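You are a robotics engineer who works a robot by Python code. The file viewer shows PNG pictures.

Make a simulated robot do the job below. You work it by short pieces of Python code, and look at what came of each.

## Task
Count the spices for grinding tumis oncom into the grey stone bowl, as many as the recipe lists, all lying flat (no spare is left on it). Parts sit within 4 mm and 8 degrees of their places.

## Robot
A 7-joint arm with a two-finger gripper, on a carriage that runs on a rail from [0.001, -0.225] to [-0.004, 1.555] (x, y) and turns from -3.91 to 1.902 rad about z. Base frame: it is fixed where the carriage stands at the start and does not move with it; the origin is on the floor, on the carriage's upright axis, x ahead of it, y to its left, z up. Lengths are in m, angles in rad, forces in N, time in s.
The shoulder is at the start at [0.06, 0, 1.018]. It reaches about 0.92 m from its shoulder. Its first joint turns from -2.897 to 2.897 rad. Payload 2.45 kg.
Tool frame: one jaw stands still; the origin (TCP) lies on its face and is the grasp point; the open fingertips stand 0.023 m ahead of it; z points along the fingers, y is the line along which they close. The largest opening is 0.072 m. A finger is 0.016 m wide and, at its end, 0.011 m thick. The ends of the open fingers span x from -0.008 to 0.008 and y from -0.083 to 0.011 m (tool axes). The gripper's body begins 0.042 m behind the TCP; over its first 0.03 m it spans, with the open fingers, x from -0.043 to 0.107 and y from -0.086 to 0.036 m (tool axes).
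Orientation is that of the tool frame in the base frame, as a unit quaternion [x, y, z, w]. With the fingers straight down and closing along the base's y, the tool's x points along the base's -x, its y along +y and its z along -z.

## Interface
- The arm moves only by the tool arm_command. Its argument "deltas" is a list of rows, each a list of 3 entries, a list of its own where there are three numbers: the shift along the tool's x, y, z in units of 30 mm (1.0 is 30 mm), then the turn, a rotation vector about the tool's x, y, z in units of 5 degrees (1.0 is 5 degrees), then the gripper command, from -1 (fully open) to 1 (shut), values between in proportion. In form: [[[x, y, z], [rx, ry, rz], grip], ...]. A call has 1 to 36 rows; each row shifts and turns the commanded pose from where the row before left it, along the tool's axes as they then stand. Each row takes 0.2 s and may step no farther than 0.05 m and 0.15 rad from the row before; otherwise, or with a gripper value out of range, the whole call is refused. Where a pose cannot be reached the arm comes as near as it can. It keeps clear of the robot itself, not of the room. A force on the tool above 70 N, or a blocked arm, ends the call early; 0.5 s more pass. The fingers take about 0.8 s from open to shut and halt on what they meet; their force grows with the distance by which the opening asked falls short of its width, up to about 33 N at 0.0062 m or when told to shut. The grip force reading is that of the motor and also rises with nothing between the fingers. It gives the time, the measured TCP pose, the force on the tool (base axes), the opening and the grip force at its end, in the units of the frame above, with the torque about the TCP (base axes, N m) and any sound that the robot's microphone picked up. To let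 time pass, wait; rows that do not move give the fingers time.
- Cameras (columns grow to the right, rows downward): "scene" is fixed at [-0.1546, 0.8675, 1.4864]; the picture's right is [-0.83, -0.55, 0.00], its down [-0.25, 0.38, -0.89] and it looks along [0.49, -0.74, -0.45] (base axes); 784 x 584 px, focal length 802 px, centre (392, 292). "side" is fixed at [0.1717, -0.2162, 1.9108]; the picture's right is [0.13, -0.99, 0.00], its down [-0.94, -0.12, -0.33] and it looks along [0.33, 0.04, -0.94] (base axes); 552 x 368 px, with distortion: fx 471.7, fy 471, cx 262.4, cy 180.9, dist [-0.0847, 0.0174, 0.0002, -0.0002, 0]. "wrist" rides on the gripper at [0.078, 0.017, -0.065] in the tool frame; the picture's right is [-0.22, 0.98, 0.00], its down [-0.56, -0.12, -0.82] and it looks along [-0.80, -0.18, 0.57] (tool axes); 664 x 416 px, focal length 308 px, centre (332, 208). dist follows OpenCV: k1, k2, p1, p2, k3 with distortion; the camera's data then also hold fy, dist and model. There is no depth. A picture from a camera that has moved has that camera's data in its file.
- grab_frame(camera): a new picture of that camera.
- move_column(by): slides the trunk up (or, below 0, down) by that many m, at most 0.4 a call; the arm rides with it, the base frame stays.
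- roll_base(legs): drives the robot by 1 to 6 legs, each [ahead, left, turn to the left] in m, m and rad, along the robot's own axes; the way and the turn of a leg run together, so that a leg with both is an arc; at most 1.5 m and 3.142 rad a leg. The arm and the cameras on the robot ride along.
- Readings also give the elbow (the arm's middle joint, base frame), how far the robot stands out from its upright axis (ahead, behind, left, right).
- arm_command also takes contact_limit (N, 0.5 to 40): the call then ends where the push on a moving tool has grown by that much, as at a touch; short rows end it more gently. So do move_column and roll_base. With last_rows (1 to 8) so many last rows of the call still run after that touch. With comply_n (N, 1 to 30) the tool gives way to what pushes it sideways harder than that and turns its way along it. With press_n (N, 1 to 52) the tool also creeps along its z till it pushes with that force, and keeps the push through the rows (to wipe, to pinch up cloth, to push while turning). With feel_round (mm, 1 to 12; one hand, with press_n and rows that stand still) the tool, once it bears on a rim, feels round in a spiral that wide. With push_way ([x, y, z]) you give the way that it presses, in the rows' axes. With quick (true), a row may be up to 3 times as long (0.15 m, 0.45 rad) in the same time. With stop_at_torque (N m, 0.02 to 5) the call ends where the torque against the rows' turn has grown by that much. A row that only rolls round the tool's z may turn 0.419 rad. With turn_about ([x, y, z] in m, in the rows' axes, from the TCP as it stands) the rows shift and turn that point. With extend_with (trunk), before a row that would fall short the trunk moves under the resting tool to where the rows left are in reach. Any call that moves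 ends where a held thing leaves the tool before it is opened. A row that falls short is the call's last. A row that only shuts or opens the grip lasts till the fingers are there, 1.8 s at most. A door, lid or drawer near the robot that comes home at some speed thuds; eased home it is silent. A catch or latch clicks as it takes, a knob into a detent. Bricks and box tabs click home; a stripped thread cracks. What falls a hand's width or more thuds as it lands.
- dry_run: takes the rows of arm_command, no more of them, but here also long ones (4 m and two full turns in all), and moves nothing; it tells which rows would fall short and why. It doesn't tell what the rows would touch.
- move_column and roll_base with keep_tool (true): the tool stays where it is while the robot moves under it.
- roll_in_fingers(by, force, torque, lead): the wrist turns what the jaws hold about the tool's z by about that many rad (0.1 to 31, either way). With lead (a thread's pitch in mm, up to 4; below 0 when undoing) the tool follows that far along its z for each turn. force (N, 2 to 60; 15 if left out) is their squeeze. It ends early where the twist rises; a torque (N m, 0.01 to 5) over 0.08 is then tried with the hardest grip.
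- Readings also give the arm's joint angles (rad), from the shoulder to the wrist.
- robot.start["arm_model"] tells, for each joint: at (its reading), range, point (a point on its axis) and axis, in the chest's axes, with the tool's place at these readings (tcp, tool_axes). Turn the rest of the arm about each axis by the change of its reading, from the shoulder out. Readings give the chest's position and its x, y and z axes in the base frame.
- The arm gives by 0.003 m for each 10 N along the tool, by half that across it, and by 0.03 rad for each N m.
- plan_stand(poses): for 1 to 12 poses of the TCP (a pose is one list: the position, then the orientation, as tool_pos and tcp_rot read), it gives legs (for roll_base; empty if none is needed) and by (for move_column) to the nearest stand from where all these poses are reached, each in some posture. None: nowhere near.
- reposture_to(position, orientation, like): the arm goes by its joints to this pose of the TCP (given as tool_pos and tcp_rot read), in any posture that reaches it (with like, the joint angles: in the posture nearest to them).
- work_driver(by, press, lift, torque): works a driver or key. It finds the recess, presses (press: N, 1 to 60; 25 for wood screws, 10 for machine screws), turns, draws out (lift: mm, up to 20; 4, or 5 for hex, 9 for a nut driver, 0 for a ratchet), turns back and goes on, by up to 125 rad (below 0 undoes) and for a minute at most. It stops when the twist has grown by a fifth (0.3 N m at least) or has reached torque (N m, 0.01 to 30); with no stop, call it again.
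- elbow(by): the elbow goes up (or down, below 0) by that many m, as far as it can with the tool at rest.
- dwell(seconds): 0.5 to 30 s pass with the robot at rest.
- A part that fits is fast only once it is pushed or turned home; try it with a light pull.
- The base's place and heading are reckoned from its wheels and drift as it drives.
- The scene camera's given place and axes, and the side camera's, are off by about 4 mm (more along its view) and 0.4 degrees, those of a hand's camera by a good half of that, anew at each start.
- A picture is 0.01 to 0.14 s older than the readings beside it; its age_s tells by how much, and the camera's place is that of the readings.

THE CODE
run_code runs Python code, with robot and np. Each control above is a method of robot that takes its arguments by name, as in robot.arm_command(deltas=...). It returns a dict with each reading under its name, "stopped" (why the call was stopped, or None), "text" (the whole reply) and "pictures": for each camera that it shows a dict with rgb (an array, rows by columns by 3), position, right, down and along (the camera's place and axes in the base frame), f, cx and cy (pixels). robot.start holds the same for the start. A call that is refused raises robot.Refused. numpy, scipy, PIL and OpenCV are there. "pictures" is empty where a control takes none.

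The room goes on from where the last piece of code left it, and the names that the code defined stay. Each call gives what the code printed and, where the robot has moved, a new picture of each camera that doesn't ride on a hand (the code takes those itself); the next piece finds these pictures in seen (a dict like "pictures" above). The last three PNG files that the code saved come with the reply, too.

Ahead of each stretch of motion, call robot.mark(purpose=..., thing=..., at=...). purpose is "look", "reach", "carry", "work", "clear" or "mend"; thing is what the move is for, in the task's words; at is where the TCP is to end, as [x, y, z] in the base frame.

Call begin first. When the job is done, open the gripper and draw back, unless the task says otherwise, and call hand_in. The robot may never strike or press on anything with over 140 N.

Request:
begin()

```text
The code runs in /workdir/runs/start0.
time_s: 0.0
tool_pos: [0.2426, -0.368, 1.0809]
tcp_rot: [0.0, 1.0, 0.0, 0.001]
contact_force: [-0.1, 0.4, 0.0]
moment: [-0.01, -0.01, 0.0]
opening: 0.072
grip_force: 0.1
joint angles: [0.789, 0.213, -0.374, 1.95, -0.227, 1.168, -1.525]
elbow: [0.1358, -0.0967, 1.4061]
trunk travel left (down, up): [-0.501, 0.089]
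robot x, y, heading: [-0.003, -0.0015, 0.001]
stands out: [0.301, 0.228, 1.765, 0.454]
chest position: [0.0005, -0.0004, 1.018]
chest axes: [[1.0, 0.0, 0.0], [0.0, 1.0, 0.0], [0.0, 0.0, 1.0]]
at 0 s; pictures: scene, side
```

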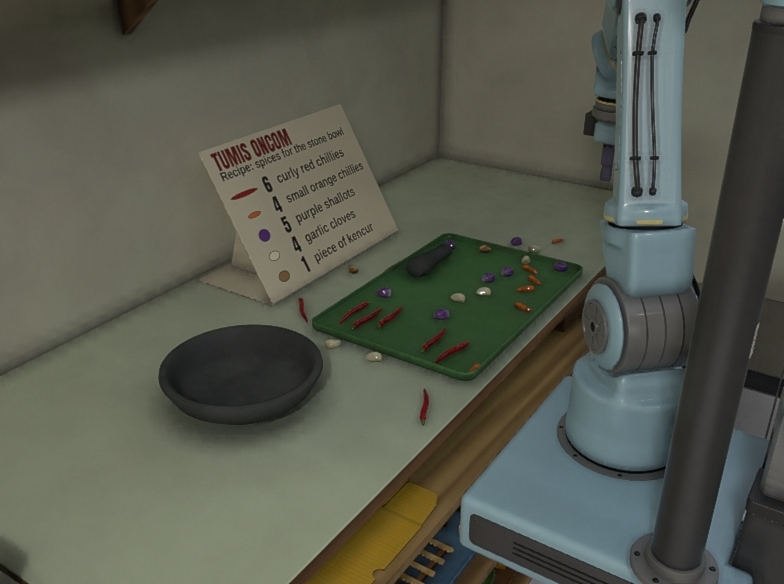

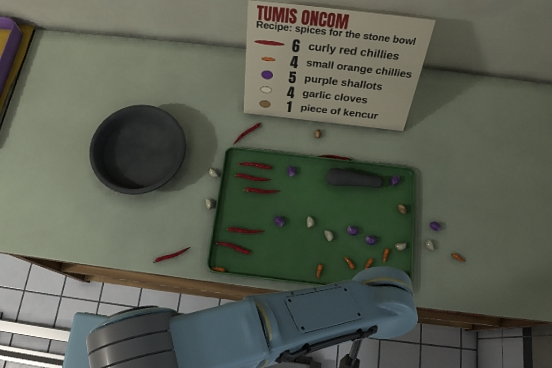

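```python
from PIL import Image
import cv2
S=robot.start
print(S.keys())
for k,v in S.items():
    if k not in('pictures','text'): print(k,v)
for c,p in S['pictures'].items():
    print(c,{k:(v if k!='rgb' else v.shape) for k,v in p.items()})
def up(rgb,box,s,name):
    im=Image.fromarray(rgb).crop(box); im=im.resize((int(im.width*s),int(im.height*s)),Image.BICUBIC); im.save(name)
up(S['pictures']['scene']['rgb'],(280,200,620,440),4,'a.png')
up(S['pictures']['side']['rgb'],(140,100,480,310),4,'b.png')
r=robot.grab_frame(camera='wrist')
print(r['text'])
p=r['pictures']['wrist'];print({k:(v if k!='rgb' else v.shape) for k,v in p.items()})
up(p['rgb'],(0,0,664,416),2,'c.png')
```

```text
dict_keys(['stopped', 'text', 'time_s', 'tool_pos', 'tcp_rot', 'contact_force', 'moment', 'opening', 'grip_force', 'joint angles', 'elbow', 'trunk travel left (down, up)', 'robot x, y, heading', 'stands out', 'chest position', 'chest axes', 'pictures', 'arm_model'])
stopped None
time_s 0.0
tool_pos [0.2426, -0.368, 1.0809]
tcp_rot [0.0, 1.0, 0.0, 0.001]
contact_force [-0.1, 0.4, 0.0]
moment [-0.01, -0.01, 0.0]
opening 0.072
grip_force 0.1
joint angles [0.789, 0.213, -0.374, 1.95, -0.227, 1.168, -1.525]
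elbow [0.1358, -0.0967, 1.4061]
trunk travel left (down, up) [-0.501, 0.089]
robot x, y, heading [-0.003, -0.0015, 0.001]
stands out [0.301, 0.228, 1.765, 0.454]
chest position [0.0005, -0.0004, 1.018]
chest axes [[1.0, 0.0, 0.0], [0.0, 1.0, 0.0], [0.0, 0.0, 1.0]]
arm_model {'at': [0.78906, 0.21328, -0.37402, 1.94866, -0.22689, 1.16832, -1.52472], 'range': [[-2.86234, 2.86234], [-1.46608, 2.05949], [-2.56563, 2.56563], [0.03491, 2.56563], [-2.86234, 2.86234], [-2.86234, 2.86234], [-3.00197, 3.00197]], 'point': [[0.06, 0.0, -0.1684], [0.06, 0.0, 0.0], [0.0782, -0.0183, 0.119], [0.1352, -0.0955, 0.3891], [0.1769, -0.1949, 0.3647], [0.243, -0.3677, 0.2449], [0.243, -0.3677, 0.1749]], 'axis': [[0.0, 0.0, -1.0], [0.7097, 0.7045, 0.0], [0.1492, -0.1503, 0.9773], [0.9122, 0.4024, -0.0774], [0.2997, -0.7838, -0.5438], [0.8651, 0.0396, -0.5], [0.0002, 0.0, -1.0]], 'slides': [False, False, False, False, False, False, False], 'tcp': [0.243, -0.3677, 0.0633], 'tool_axes': [[-1.0, 0.0003, -0.0002], [0.0003, 1.0, 0.0], [0.0002, 0.0, -1.0]]}
scene {'position': array([-0.1546,  0.8675,  1.4864]), 'right': array([-0.8343, -0.5513,  0.    ]), 'down': array([-0.2505,  0.3791, -0.8908]), 'along': array([ 0.4911, -0.7432, -0.4544]), 'f': 802.3, 'cx': 392.0, 'cy': 292.0, 'age_s': 0.094, 'rgb': (584, 784, 3)}
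wrist {'position': array([ 0.1657, -0.3517,  1.1466]), 'right': array([0.2172, 0.9762, 0.0016]), 'down': array([ 0.5577, -0.1255,  0.8205]), 'along': array([ 0.8011, -0.1773, -0.5717]), 'f': 307.6, 'cx': 332.0, 'cy': 208.0, 'age_s': 0.049, 'rgb': (416, 664, 3)}
side {'position': array([ 0.1717, -0.2162,  1.9108]), 'right': array([ 0.1305, -0.9914,  0.    ]), 'down': array([-0.935 , -0.1231, -0.3326]), 'along': array([ 0.3297,  0.0434, -0.9431]), 'f': 471.7, 'cx': 262.4, 'cy': 180.9, 'fy': 471.0, 'dist': array([-0.0847,  0.0174,  0.0002, -0.0002,  0.    ]), 'model': 'radial', 'age_s': 0.057, 'rgb': (368, 552, 3)}
taken
{'position': array([ 0.1657, -0.3517,  1.1466]), 'right': array([0.2172, 0.9762, 0.0016]), 'down': array([ 0.5577, -0.1255,  0.8205]), 'along': array([ 0.8011, -0.1773, -0.5717]), 'f': 307.6, 'cx': 332.0, 'cy': 208.0, 'age_s': 0.049, 'rgb': (416, 664, 3)}
at 0 s; pictures: a.png, b.png, c.png
```

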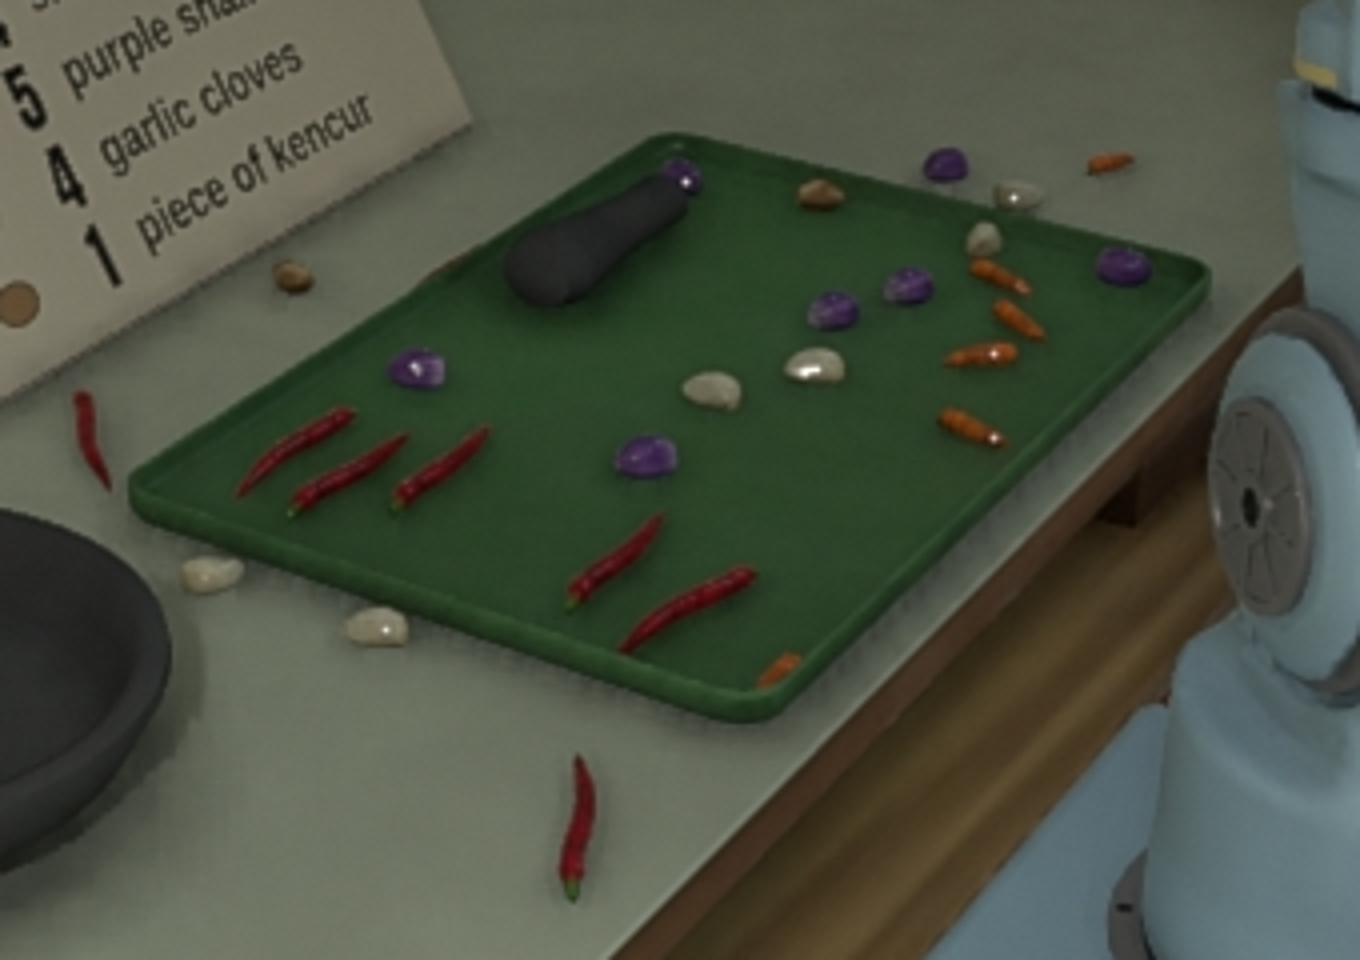

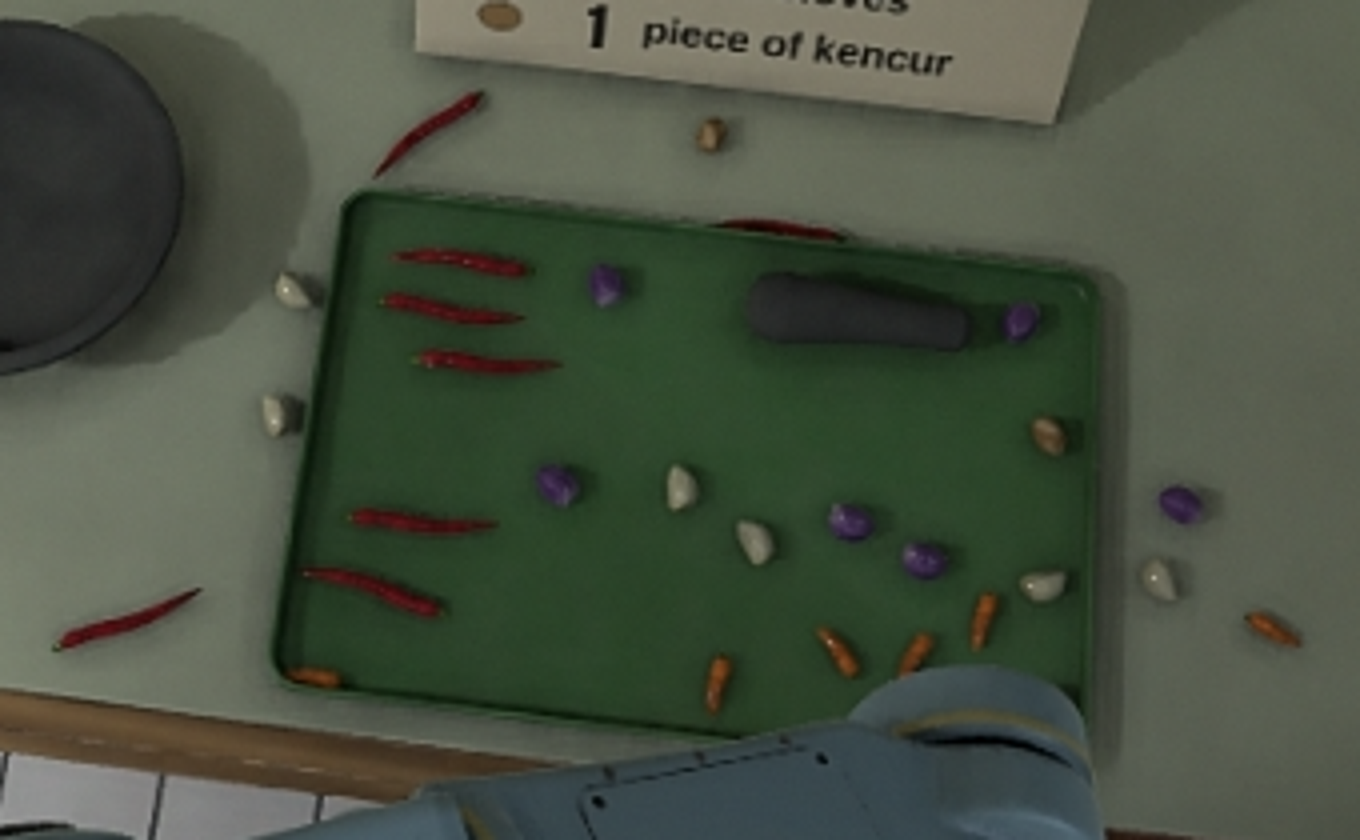

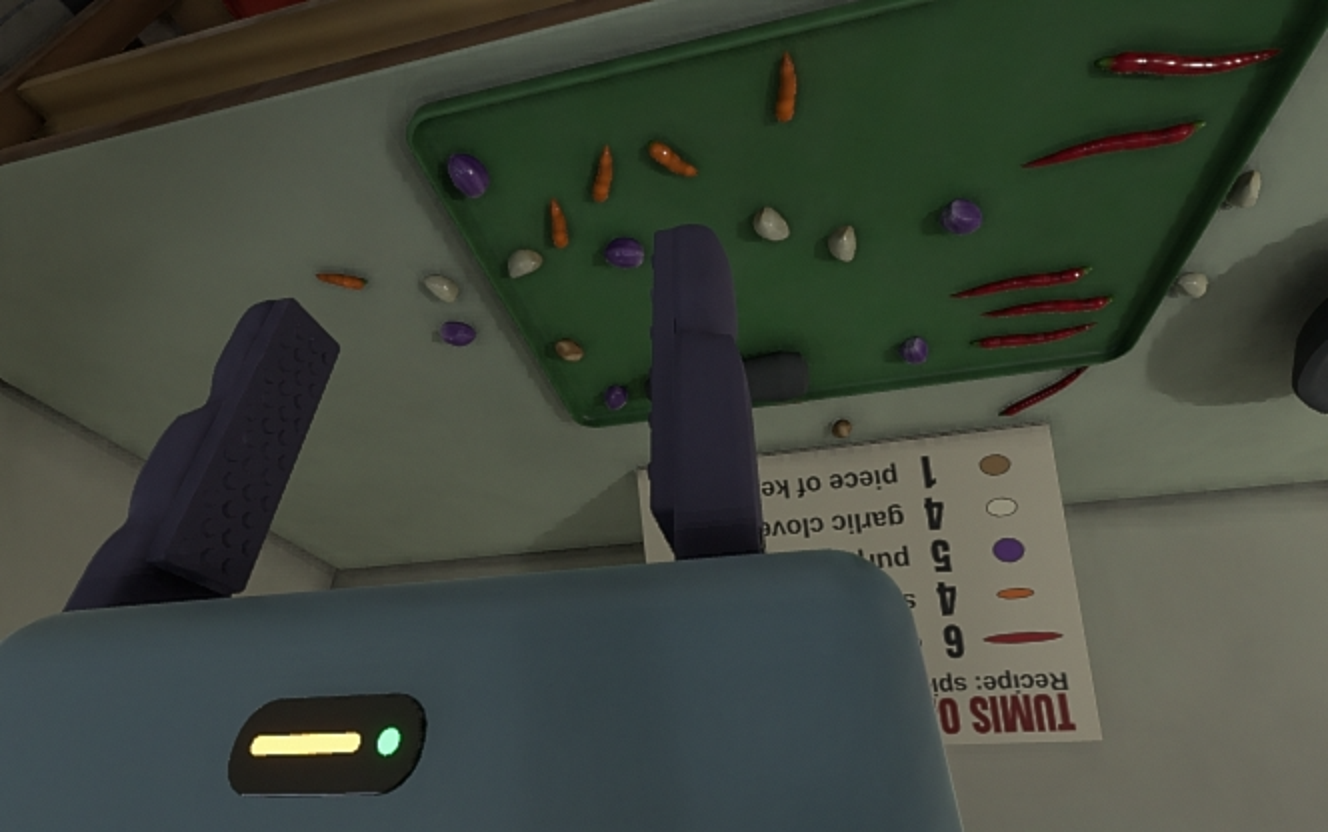

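```python
from scipy.spatial.transform import Rotation as Rot
from scipy.optimize import least_squares
P0={k:dict(v) for k,v in S['pictures'].items()}
# average several frames to cut the grain
def avg(cam,n=6):
    ps=[robot.grab_frame(camera=cam)['pictures'][cam] for i in range(n)]
    p=dict(ps[0]); p['rgb']=np.mean([q['rgb'].astype(float) for q in ps],0).round().astype(np.uint8); return p
for c in ['scene','side','wrist']: P0[c]=avg(c)
def gam(rgb,g=0.65): return (255*(rgb/255.)**g).astype(np.uint8)
up(gam(P0['scene']['rgb']),(140,90,420,440),3,'a.png')
up(gam(P0['side']['rgb']),(70,0,450,220),3.5,'b.png')
def proj(p,X):
    X=np.atleast_2d(X)-p['position']
    z=X@p['along']; x=X@p['right']/z; y=X@p['down']/z
    if 'dist' in p:
        k1,k2,p1,p2,k3=p['dist']; r2=x*x+y*y; d=1+k1*r2+k2*r2*r2+k3*r2**3
        x,y=x*d+2*p1*x*y+p2*(r2+2*x*x), y*d+p1*(r2+2*y*y)+2*p2*x*y
    return np.stack([p['cx']+p['f']*x,p['cy']+p.get('fy',p['f'])*y],1)
def ray(p,uv):
    x=(uv[0]-p['cx'])/p['f']; y=(uv[1]-p['cy'])/p.get('fy',p['f'])
    if 'dist' in p:
        k1,k2,p1,p2,k3=p['dist']; x0,y0=x,y
        for i in range(10):
            r2=x*x+y*y; d=1+k1*r2+k2*r2*r2+k3*r2**3
            x,y=(x0-(2*p1*x*y+p2*(r2+2*x*x)))/d,(y0-(p1*(r2+2*y*y)+2*p2*x*y))/d
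    v=p['along']+x*p['right']+y*p['down']; return v/np.linalg.norm(v)
def onz(p,uv,z):
    v=ray(p,uv); return p['position']+v*(z-p['position'][2])/v[2]
def tri(obs):
    A=np.zeros((3,3));b=np.zeros(3)
    for p,uv in obs:
        v=ray(p,uv);M=np.eye(3)-np.outer(v,v);A+=M;b+=M@p['position']
    X=np.linalg.solve(A,b); return X,[np.round(proj(p,X)[0]-uv,1) for p,uv in obs]
sc=lambda u,v:(280+u/4,200+v/4); sd=lambda u,v:(140+u/4,100+v/4); wr=lambda u,v:(u/2,v/2)
OB={'S1':((417,369),(606,285),(914,349)),'S2':((647,457),(558,485),(961,216)),'S3':((833,311),(851,522),None),'S4':((908,286),(925,560),(624,252)),
'S5':((682,177),(1021,322),(616,397)),'S6':((1124,267),None,(468,175)),'S7':((946,165),(1181,504),(457,333)),
'G1':((712,390),(681,487),(843,243)),'G2':((815,366),(756,542),(771,224)),'G3':((984,240),(1043,586),(524,263)),'G4':((1017,195),(1160,580),(441,288)),
'G5':((211,574),(293,290),(1191,285)),'G6':((377,627),(277,414),(1245,189)),'K1':((820,195),(1048,436),(568,350)),'K2':((293,277),(711,135),(842,428)),
'O1':((972,427),(718,683),(786,89)),'O2':((983,355),(839,653),(671,159)),'O3':((1018,320),None,(602,175)),'O4':((999,276),(984,620),(558,224)),'O5':((1110,163),(1272,629),(343,281))}
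for k,(a,b,c) in OB.items():
    obs=[(P0[n],np.array(f(*q))) for n,f,q in(('scene',sc,a),('side',sd,b),('wrist',wr,c)) if q]
    X,e=tri(obs); print(k,X.round(4),e)
```

```text
S1 [ 0.5909 -0.2333  0.8081] [array([-0.4, -0.2]), array([-0.4,  0.4]), array([-0.7,  0.3])]
S2 [ 0.4586 -0.2183  0.8085] [array([-0.5, -0.4]), array([-0.7,  0.6]), array([-1.4,  0.5])]
S3 [ 0.4596 -0.3975  0.8066] [array([-0.5, -0.1]), array([0.1, 0.5])]
S4 [ 0.4415 -0.4423  0.8063] [array([-0.5,  0.1]), array([-0.3,  0.6]), array([-0.7,  0.7])]
S5 [ 0.5995 -0.4937  0.8087] [array([-0.9, -0.3]), array([-0.1,  0.7]), array([-0.5, -0. ])]
S6 [ 0.3596 -0.5178  0.8086] [array([-0.1, -0.1]), array([-0.1, -0.2])]
S7 [ 0.4967 -0.5993  0.8012] [array([-0.8,  0. ]), array([0.2, 0.9]), array([0. , 0.4])]
G1 [ 0.4674 -0.2926  0.8063] [array([-0.4,  0.1]), array([-0.4,  0.7]), array([-0.9,  1. ])]
G2 [ 0.4394 -0.3402  0.8067] [array([-0.6, -0.1]), array([-0.5,  0.6]), array([-1.1,  0.6])]
G3 [ 0.4349 -0.5143  0.8057] [array([-0.8, -0.1]), array([-0.2,  0.6]), array([-0.6,  0.1])]
G4 [ 0.449  -0.5875  0.7998] [array([-0.5, -0. ]), array([0.1, 0.5]), array([0. , 0.1])]
G5 [ 0.5636 -0.0389  0.8041] [array([-0.5, -0.9]), array([-0.6,  0.4]), array([-1.3, -0.4])]
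G6 [ 0.4816 -0.0423  0.8032] [array([-0.3, -0.3]), array([-0.7,  0.7]), array([-2.,  1.])]
K1 [ 0.528  -0.5138  0.8083] [array([-0.7, -0.3]), array([0.1, 0.6]), array([-0.1, -0.1])]
K2 [ 0.7038 -0.2895  0.8046] [array([-0.7, -0.6]), array([-0.3,  0.5]), array([-0.5, -0.2])]
O1 [ 0.3521 -0.3253  0.8065] [array([-0.5, -0. ]), array([-0.7,  0.9]), array([-1.4,  1.7])]
O2 [ 0.3793 -0.3952  0.8057] [array([-0.6,  0. ]), array([-0.3,  0.7]), array([-0.7,  0.8])]
O3 [ 0.3796 -0.438   0.8063] [array([0.1, 0.1]), array([0.1, 0.2])]
O4 [ 0.41   -0.4796  0.8051] [array([-0.5,  0.2]), array([-0.4,  0.6]), array([-0.8,  0.9])]
O5 [ 0.427  -0.6568  0.7986] [array([-0.9, -0.1]), array([0.1, 0.8]), array([-0.2, -0. ])]
at 0 s; pictures: a.png, b.png
```

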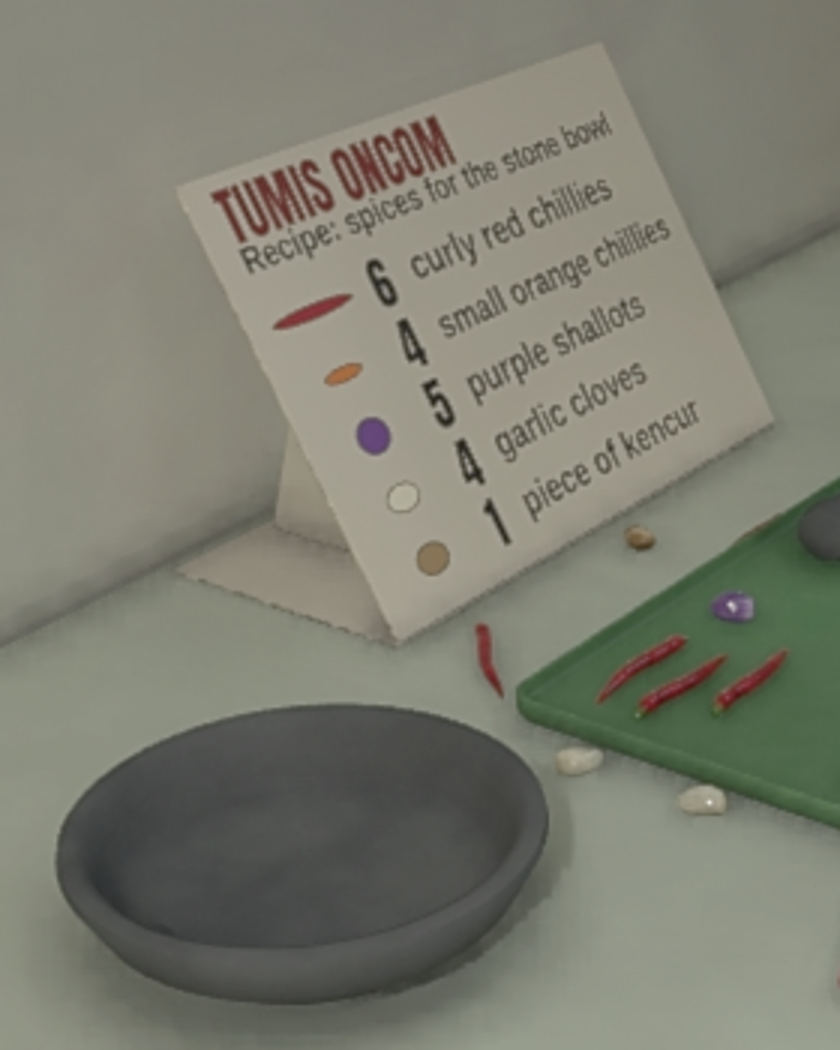

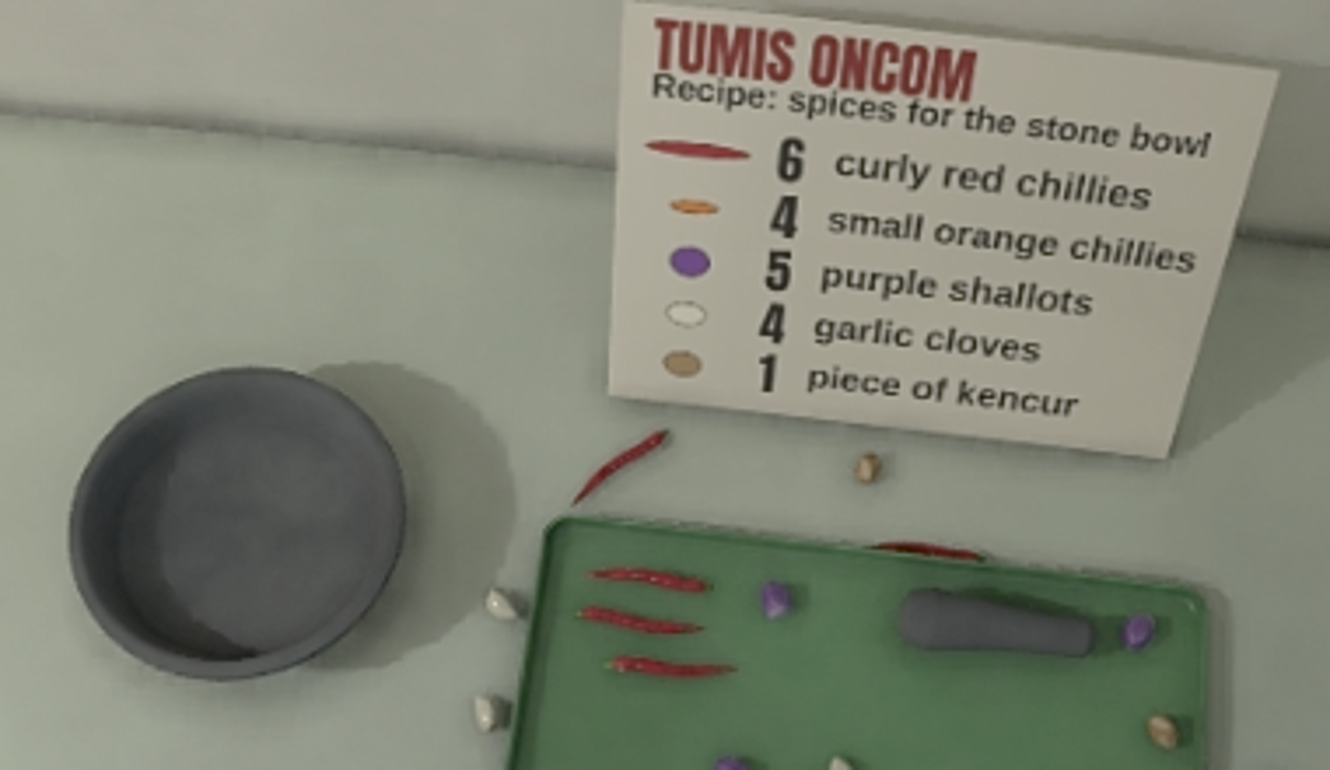

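```python
def stretch(rgb,lo,hi): return (np.clip((rgb.astype(float)-lo)/(hi-lo),0,1)*255).astype(np.uint8)
up(stretch(P0['scene']['rgb'],10,90),(150,310,340,440),7,'a.png')
up(stretch(P0['side']['rgb'],10,100),(80,95,200,205),9,'b.png')
```

```text
at 0 s; pictures: a.png, b.png
```

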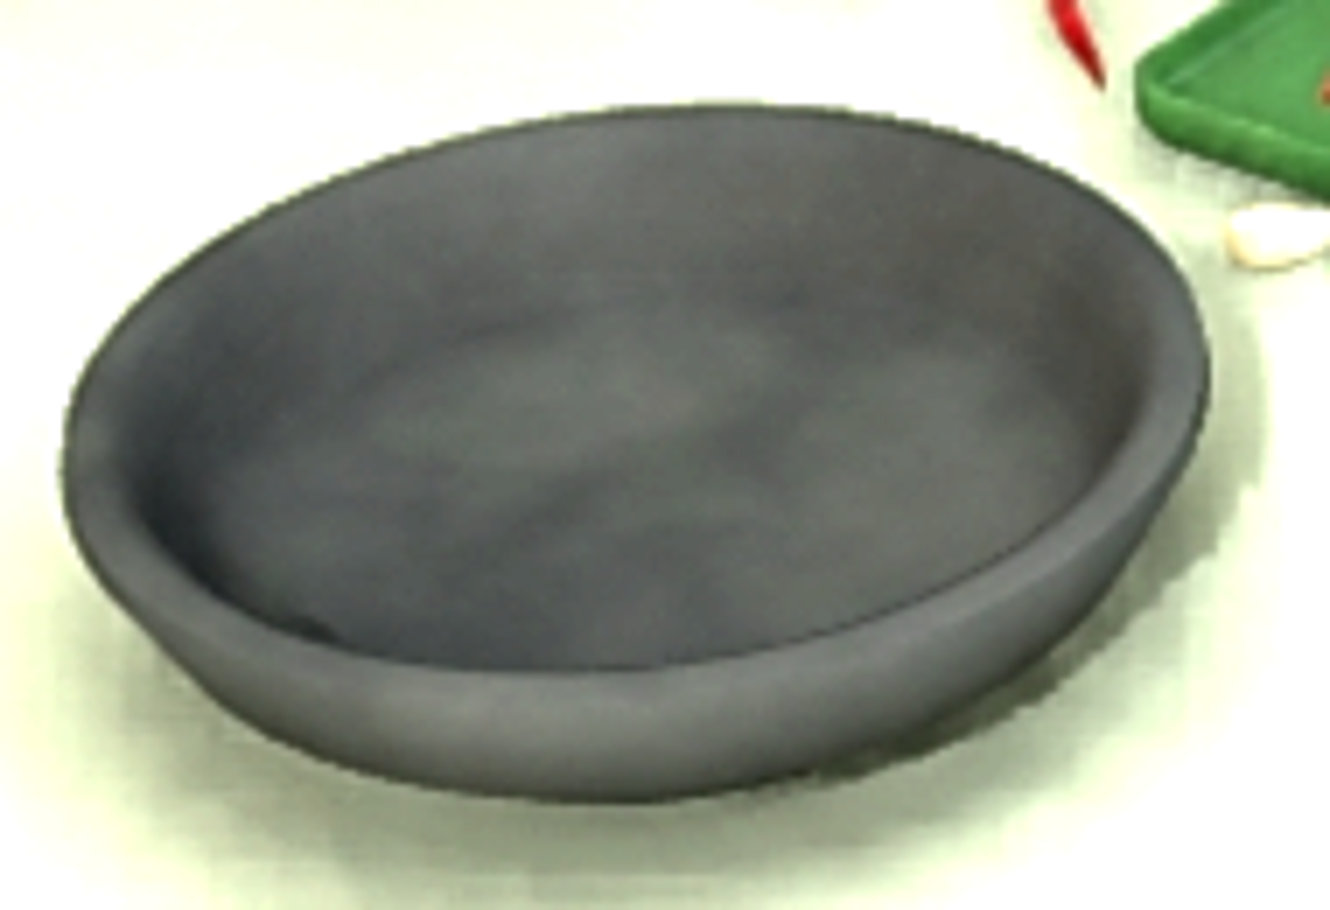

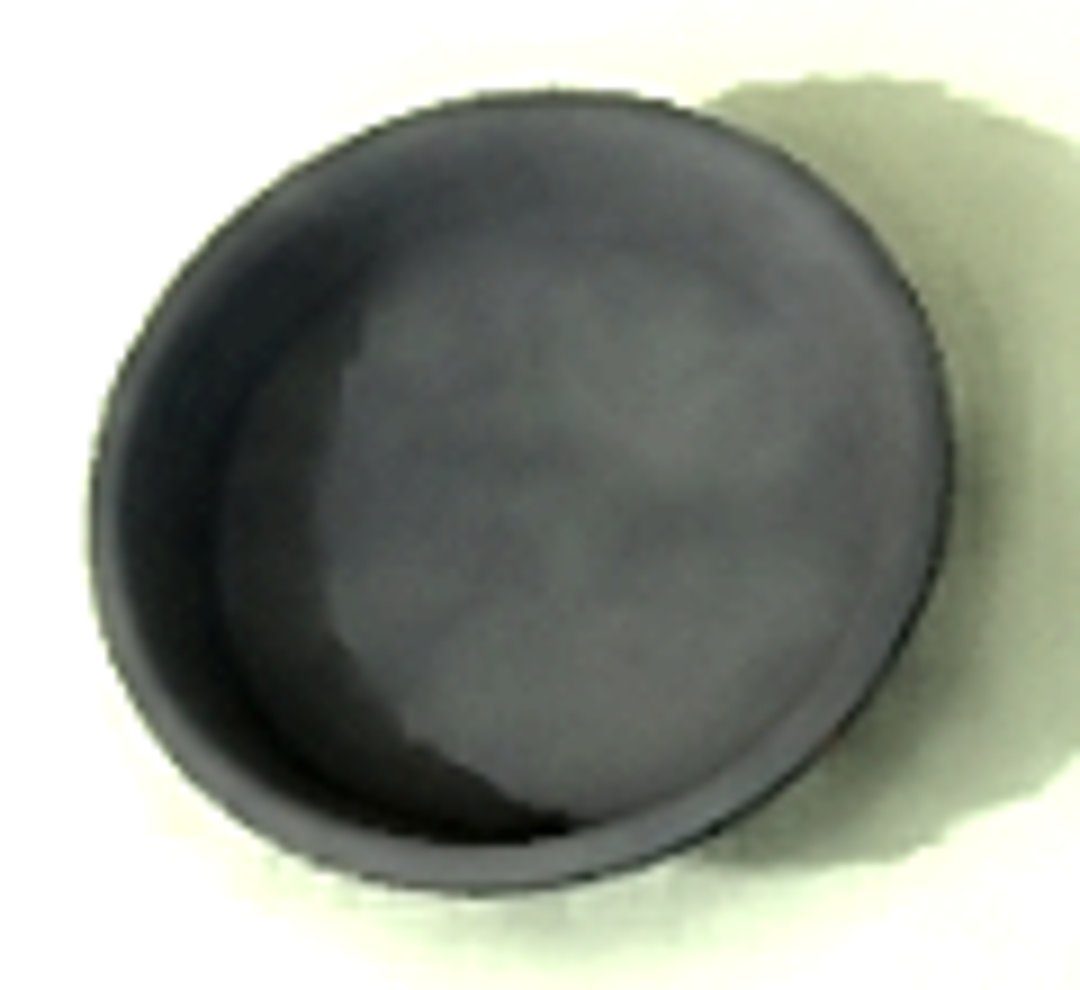

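```python
f1=lambda L:[(150+u/7,310+v/7) for u,v in L]; f2=lambda L:[(80+u/9,95+v/9) for u,v in L]
rim_sc=f1([(62,470),(90,370),(200,255),(400,150),(560,112),(730,100),(900,117),(1060,172),(1160,250),(1210,360)])
rim_sd=f2([(88,520),(130,370),(250,200),(400,112),(560,88),(720,115),(860,225),(940,370),(955,470),(915,610),(800,770),(650,865),(480,897),(300,855),(150,720)])
def fitc(sets,x0):
    def res(x):
        return np.concatenate([[np.linalg.norm(onz(p,uv,x[2])[:2]-x[:2])-x[3] for uv in L] for p,L in sets])
    r=least_squares(res,x0); return r.x.round(4),np.abs(r.fun).max().round(4)
print('rim',fitc([(P0['scene'],rim_sc),(P0['side'],rim_sd)],[.55,.1,.84,.1]))
fl_sc=f1([(215,500),(260,430),(370,370),(520,315),(700,295),(880,305),(1020,365),(1075,440)])
fl_sd=f2([(215,550),(250,400),(370,280),(560,232),(720,262),(830,380),(875,520),(820,690),(700,790),(270,720)])
print('floor',fitc([(P0['scene'],fl_sc),(P0['side'],fl_sd)],[.55,.1,.81,.07]))
in_sc=f1([(140,520),(230,610),(400,660),(600,670),(800,640),(1000,560),(1120,450)])
in_sd=f2([(130,590),(200,730),(350,825),(500,842),(640,812)])
print('inner',fitc([(P0['scene'],in_sc),(P0['side'],in_sd)],[.55,.1,.84,.09]))
EN={'R1a':((236,498),(392,257),(1097,325)),'R1b':((356,412),(532,271),(974,345)),
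'R2a':((290,514),(380,300),(1113,298)),'R2b':((410,435),(526,318),(984,315)),
'R3a':((394,512),(413,361),(1092,268)),'R3b':((490,428),(564,365),(950,296)),
'R4a':((569,608),(349,517),(1206,124)),'R4b':((662,515),(498,525),(1024,166)),
'R5a':((620,653),(303,573),(1280,53)),'R5b':((758,573),(445,611),(1097,65)),
'R6a':((572,900),(54,649),None),'R6b':((579,755),(202,589),None),
'R7a':((109,490),(375,177),None),'R7b':((82,392),(485,92),(1000,415)),
'O1a':((938,413),(722,656),(785,123)),'O1b':((1007,443),(714,714),(786,51)),
'O2a':((1018,352),(855,677),(649,146)),'O2b':((944,363),(819,627),(697,174)),
'O3a':((994,305),(929,634),(600,202)),'O3b':((1046,339),None,(607,145)),
'O4a':((970,264),(990,593),(561,248)),'O4b':((1030,292),(977,650),(555,198)),
'O5a':((1087,167),(1246,616),(368,284)),'O5b':((1135,158),(1302,645),(316,275)),
'T1':((135,485),(350,198),(1125,355)),'T2':((665,135),(1092,275),(585,423)),'T3':((1207,268),None,(412,115)),'T4':((755,703),(280,678),None)}
E={}
for k,(a,b,c) in EN.items():
    obs=[(P0[n],np.array(f(*q))) for n,f,q in(('scene',sc,a),('side',sd,b),('wrist',wr,c)) if q]
    X,e=tri(obs); E[k]=X; print(k,X.round(4),np.abs(e).max())
for k in E:
    if k[-1]=='a':
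        a,b=E[k],E[k[:-1]+'b']; print(k[:-1],((a+b)/2).round(4),np.linalg.norm(a-b).round(4),np.degrees(np.arctan2(*(b-a)[1::-1])).round(1))
# card corners
for n,a,b in(('BL',(140+398/3,90+643/3),(70+610/3.5,395/3.5)),('BR',(140+773/3,90+424/3),(70+1168/3.5,458/3.5)),('TL',(140+178/3,90+189/3),(70+625/3.5,2/3.5)),('TR',(140+602/3,90+43/3),(70+1278/3.5,72/3.5))):
    print(n,tri([(P0['scene'],np.array(a)),(P0['side'],np.array(b))]))
```

```text
rim (array([0.5873, 0.1476, 0.8518, 0.1189]), np.float64(0.0022))
floor (array([0.587 , 0.15  , 0.818 , 0.0937]), np.float64(0.004))
inner (array([0.5869, 0.1497, 0.8526, 0.1068]), np.float64(0.0011))
R1a [ 0.5928 -0.0955  0.8057] 2.3
R1b [ 0.594  -0.1861  0.8076] 1.3
R2a [ 0.5626 -0.0936  0.8071] 1.8
R2b [ 0.5629 -0.1848  0.805 ] 1.9
R3a [ 0.526  -0.1195  0.8073] 1.9
R3b [ 0.5371 -0.2125  0.8033] 1.3
R4a [ 0.4224 -0.0941  0.8076] 4.3
R4b [ 0.4312 -0.1851  0.8039] 1.7
R5a [ 0.3861 -0.074   0.8083] 2.7
R5b [ 0.3739 -0.1622  0.8054] 1.3
R6a [0.3235 0.0645 0.7973] 0.3
R6b [ 0.3706 -0.0167  0.7964] 0.6
R7a [ 0.6502 -0.079   0.7973] 0.3
R7b [ 0.716  -0.1399  0.8026] 1.1
O1a [ 0.3692 -0.3265  0.8084] 0.8
O1b [ 0.334  -0.3244  0.804 ] 2.5
O2a [ 0.3666 -0.4057  0.8068] 0.7
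O2b [ 0.3936 -0.3822  0.8035] 1.2
O3a [ 0.3977 -0.4467  0.8063] 1.2
O3b [ 0.3615 -0.4295  0.8049] 0.1
O4a [ 0.4271 -0.4829  0.8066] 0.4
O4b [ 0.3919 -0.4761  0.8026] 1.5
O5a [ 0.4327 -0.6395  0.8007] 0.8
O5b [ 0.4201 -0.6761  0.7957] 0.8
T1 [ 0.6253 -0.0662  0.8153] 1.1
T2 [ 0.6359 -0.537   0.8085] 1.3
T3 [ 0.3186 -0.5284  0.8132] 2.1
T4 [ 0.324  -0.0726  0.806 ] 0.1
R1 [ 0.5934 -0.1408  0.8066] 0.0906 -89.3
R2 [ 0.5627 -0.1392  0.8061] 0.0912 -89.8
R3 [ 0.5315 -0.166   0.8053] 0.0937 -83.2
R4 [ 0.4268 -0.1396  0.8057] 0.0915 -84.5
R5 [ 0.38   -0.1181  0.8069] 0.089 -97.9
R6 [0.3471 0.0239 0.7969] 0.0938 -59.8
R7 [ 0.6831 -0.1094  0.7999] 0.0899 -42.8
O1 [ 0.3516 -0.3254  0.8062] 0.0355 176.6
O2 [ 0.3801 -0.394   0.8051] 0.036 41.0
O3 [ 0.3796 -0.4381  0.8056] 0.0401 154.5
O4 [ 0.4095 -0.4795  0.8046] 0.0361 169.2
O5 [ 0.4264 -0.6578  0.7982] 0.039 -109.0
BL (array([ 0.74202159, -0.09312649,  0.80035219]), [array([-0.2, -0.1]), array([0.1, 0.2])])
BR (array([ 0.74596509, -0.51508697,  0.79687155]), [array([-0.8, -0.3]), array([0.2, 0.7])])
TL (array([ 0.88817098, -0.09114981,  1.0617085 ]), [array([-0.6, -0.4]), array([0.2, 0.6])])
TR (array([ 0.89026197, -0.50888589,  1.06228501]), [array([-1.1, -0.6]), array([0.3, 1.2])])
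at 0 s; pictures: none, as the robot has not moved
```

```python
from PIL import ImageDraw
def pose(r): return np.array(r['tool_pos']),Rot.from_quat(r['tcp_rot']).as_matrix()
p,R=pose(S); W=P0['wrist']
CAMp=R.T@(W['position']-p); CAMR=R.T@np.stack([W['right'],W['down'],W['along']],1)
print(CAMp,CAMR)
s=4; box=(60,90,420,320)
im=Image.fromarray(gam(W['rgb'],0.55)).crop(box); im=im.resize((im.width*s,im.height*s),Image.BICUBIC); d=ImageDraw.Draw(im)
def dl(pts,col):
    uv=(proj(W,[p+R@np.array(q) for q in pts])-box[:2])*s; d.line([tuple(x) for x in uv],fill=col,width=1)
for y0,y1 in((0,.011),(-.072,-.083)):
    for z in(0.023,0,-0.02):
        dl([(-.008,y0,z),(.008,y0,z),(.008,y1,z),(-.008,y1,z),(-.008,y0,z)],'yellow')
im.save('a.png')
up(gam(W['rgb']),(140,10,420,220),5,'b.png'); up(gam(W['rgb']),(380,10,660,230),5,'c.png')
```

```text
[ 0.07676845  0.0163     -0.06585367] [[-0.21720277 -0.55933988 -0.799955  ]
 [ 0.9762     -0.1255     -0.1773    ]
 [-0.0011656  -0.81938296  0.57330105]]
at 0 s; pictures: a.png, b.png, c.png
```

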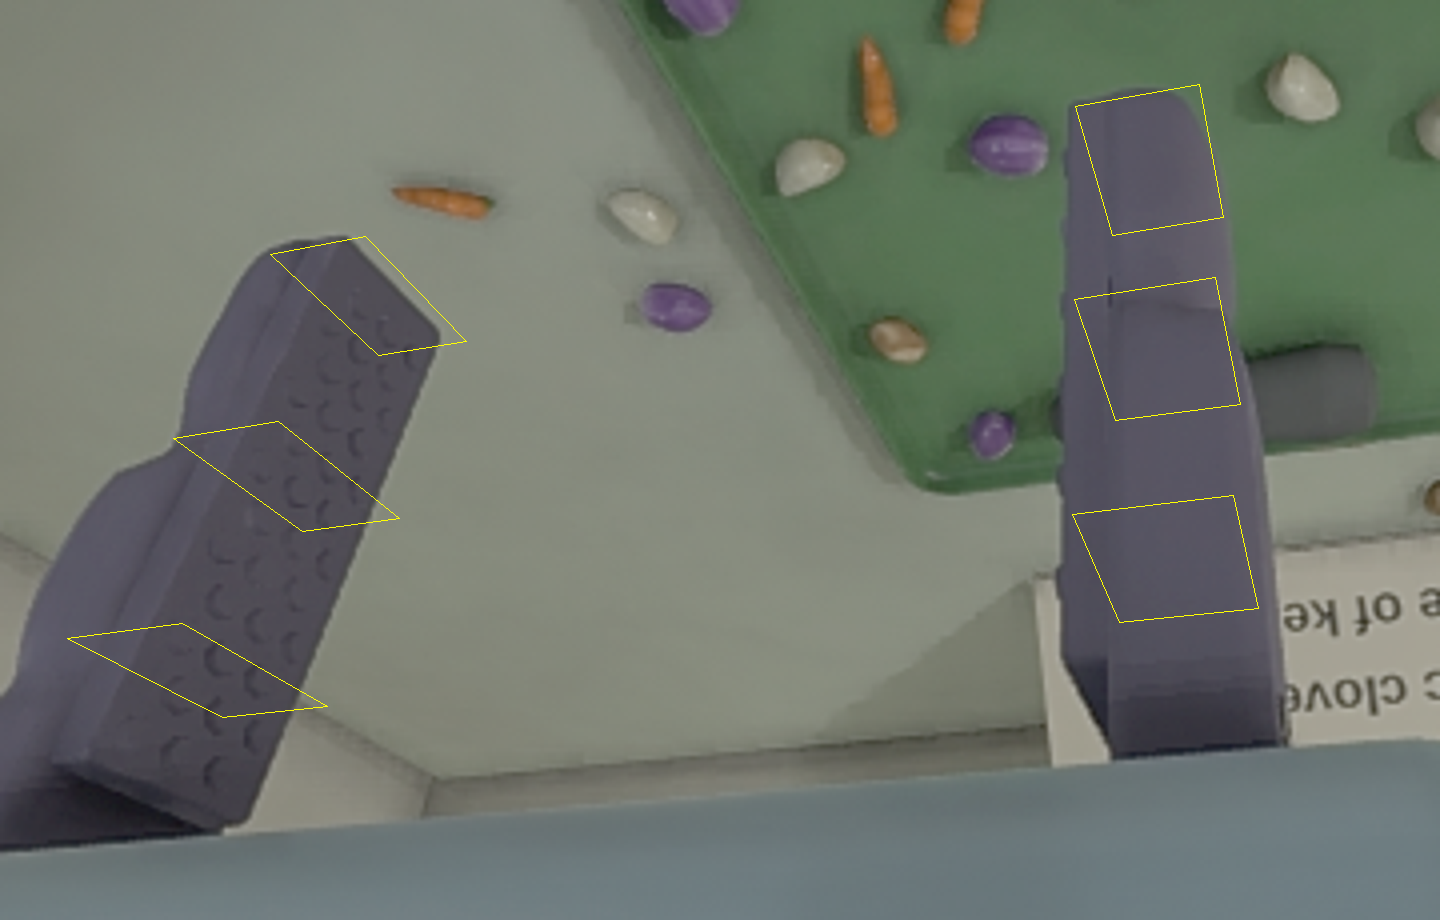

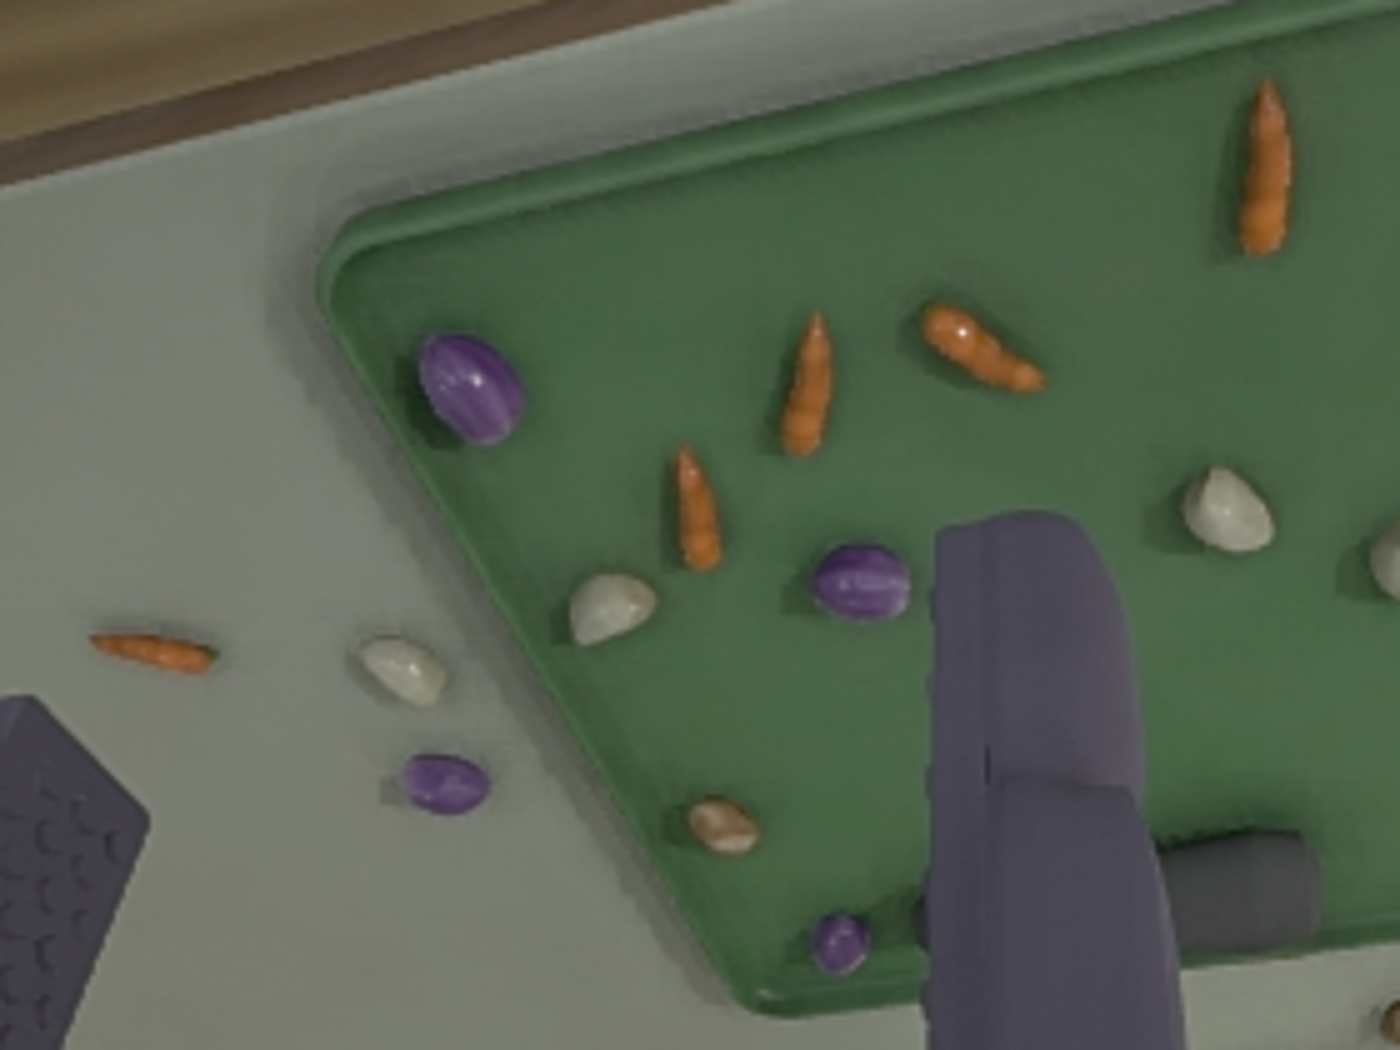

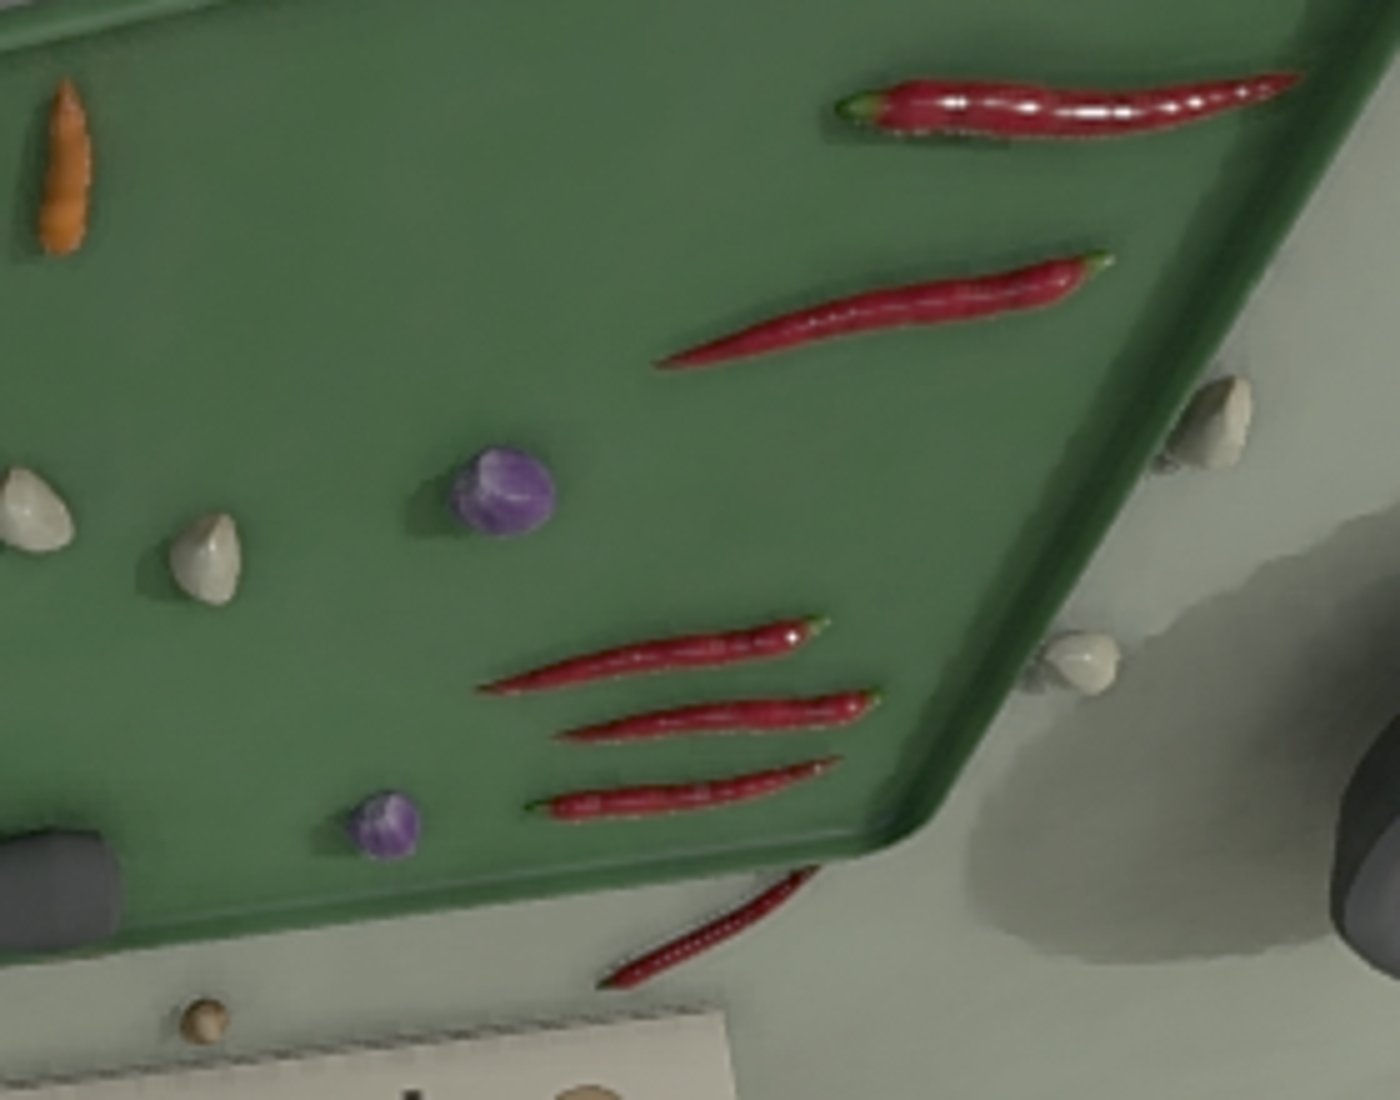

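```python
from scipy.optimize import minimize
import time
# shapes in mm: circles (along, across, r), origin at grasp point, +along = toward the tip
SH={'R':[(-35,0,3),(-28,0,5.5),(-21,0,5.5),(-14,0,5.5),(-7,0,5.5),(0,0,5.5),(7,0,5.5),(14,0,5.5),(21,0,5.5),(28,0,5.5),(35,0,5),(42,0,4.5),(50,0,4)],
'O':[(-10,0,5.5),(-4,0,5.5),(2,0,5),(8,0,4.5),(14,0,4),(20,0,3)],'S':[(-3.5,0,10.5),(3.5,0,10.5)],'G':[(-6,0,8.5),(0,0,9),(6,0,8.5)],'K':[(-3.5,0,8.5),(3.5,0,8.5)]}
WD={'R':10,'O':10,'S':21,'G':17,'K':17}
def fing(t):
    L=[]
    for s in(1,-1):
        y=s*(WD[t]/2+2+5.5)
        L+=[(-3,y,6),(3,y,6)]
    return L
def build(types):
    C=[];own=[];isf=[]
    for i,t in enumerate(types):
        for c in SH[t]: C.append(c);own.append(i);isf.append(0)
        for c in fing(t): C.append(c);own.append(i);isf.append(1)
    C=np.array(C,float);own=np.array(own);isf=np.array(isf,bool)
    a,b=np.triu_indices(len(C),1)
    ok=(own[a]<own[b])&(~isf[a])
    return C,own,isf,a[ok],b[ok]
def energy(x,B,m,Rf,th0,wth):
    C,own,isf,a,b=B; x=x.reshape(-1,3); th=x[own,2]/20
    c,s=np.cos(th),np.sin(th); ox=c*C[:,0]-s*C[:,1]; oy=s*C[:,0]+c*C[:,1]
    X=x[own,0]+ox;Y=x[own,1]+oy
    dx=X[a]-X[b];dy=Y[a]-Y[b];d=np.sqrt(dx*dx+dy*dy)+1e-9
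    v=np.maximum(0,C[a,2]+C[b,2]+m-d); k=v>0
    e=(v*v).sum(); n=len(C)
    fx=-2*v[k]*dx[k]/d[k];fy=-2*v[k]*dy[k]/d[k]
    gx=np.bincount(a[k],fx,n)-np.bincount(b[k],fx,n); gy=np.bincount(a[k],fy,n)-np.bincount(b[k],fy,n)
    r=np.hypot(X,Y)+1e-9; w=np.maximum(0,r+C[:,2]+m-Rf-2*isf); e+=2*(w*w).sum(); gx=gx+4*w*X/r; gy=gy+4*w*Y/r
    N=len(x); g=np.stack([np.bincount(own,gx,N),np.bincount(own,gy,N),np.bincount(own,-gx*oy+gy*ox,N)/20],1)
    dt=x[:,2]/20-th0; e+=(wth*np.sin(dt)**2).sum(); g[:,2]+=wth*np.sin(2*dt)/20
    return e,g.ravel()
types='R'*6+'O'*4+'S'*5+'G'*4+'K'; B=build(types)
th0=np.radians([90]*20); wth=np.array([30.]*6+[0]*14)
rng=np.random.default_rng(0); res=[]; t0=time.time()
while time.time()-t0<40:
    x=np.zeros((20,3)); r=80*np.sqrt(rng.random(20));a=rng.random(20)*6.283
    x[:,0]=r*np.cos(a);x[:,1]=r*np.sin(a);x[:,2]=rng.random(20)*6.283*20
    x[:6,0]=np.linspace(-1,1,6)*rng.uniform(45,65)+rng.uniform(-8,8); x[:6,1]=rng.uniform(-35,35,6) if rng.random()<.5 else rng.uniform(-30,30); x[:6,2]=rng.choice([-1,1],6)*np.pi/2*20
    o=minimize(energy,x.ravel(),args=(B,3,90,th0,wth),jac=True,method='L-BFGS-B',options=dict(maxiter=200))
    res.append((o.fun,o.x))
res.sort(key=lambda t:t[0]); print(len(res),[round(r[0],1) for r in res[:8]])
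COL={'R':(220,30,40),'O':(255,140,0),'S':(150,60,200),'G':(240,240,220),'K':(170,120,60)}
def drawlay(x,types,B,sz=460):
    C,own,isf,a,b=B; x=x.reshape(-1,3); im=Image.new('RGB',(sz,sz),(70,70,70)); d=ImageDraw.Draw(im); k=sz/200
    f=lambda X,Y:(sz/2-Y*k,sz/2-X*k)
    d.ellipse([sz/2-90*k]*2+[sz/2+90*k]*2,outline='white')
    for ci,i,F in zip(C,own,isf):
        th=x[i,2]/20;X=x[i,0]+np.cos(th)*ci[0]-np.sin(th)*ci[1];Y=x[i,1]+np.sin(th)*ci[0]+np.cos(th)*ci[1];u,v=f(X,Y);r=ci[2]*k
        d.ellipse([u-r,v-r,u+r,v+r],outline=(110,130,160) if F else None,fill=None if F else COL[types[i]])
    for i in range(len(x)): d.text(f(*x[i,:2]),str(i),fill='black')
    return im
im=Image.new('RGB',(1380,460))
for i in range(3): im.paste(drawlay(res[i][1],types,B),(460*i,0))
im.save('a.png')
```

```text
175 [np.float64(72.5), np.float64(75.3), np.float64(80.8), np.float64(86.8), np.float64(87.2), np.float64(87.6), np.float64(88.2), np.float64(92.1)]
at 0 s; pictures: a.png
```

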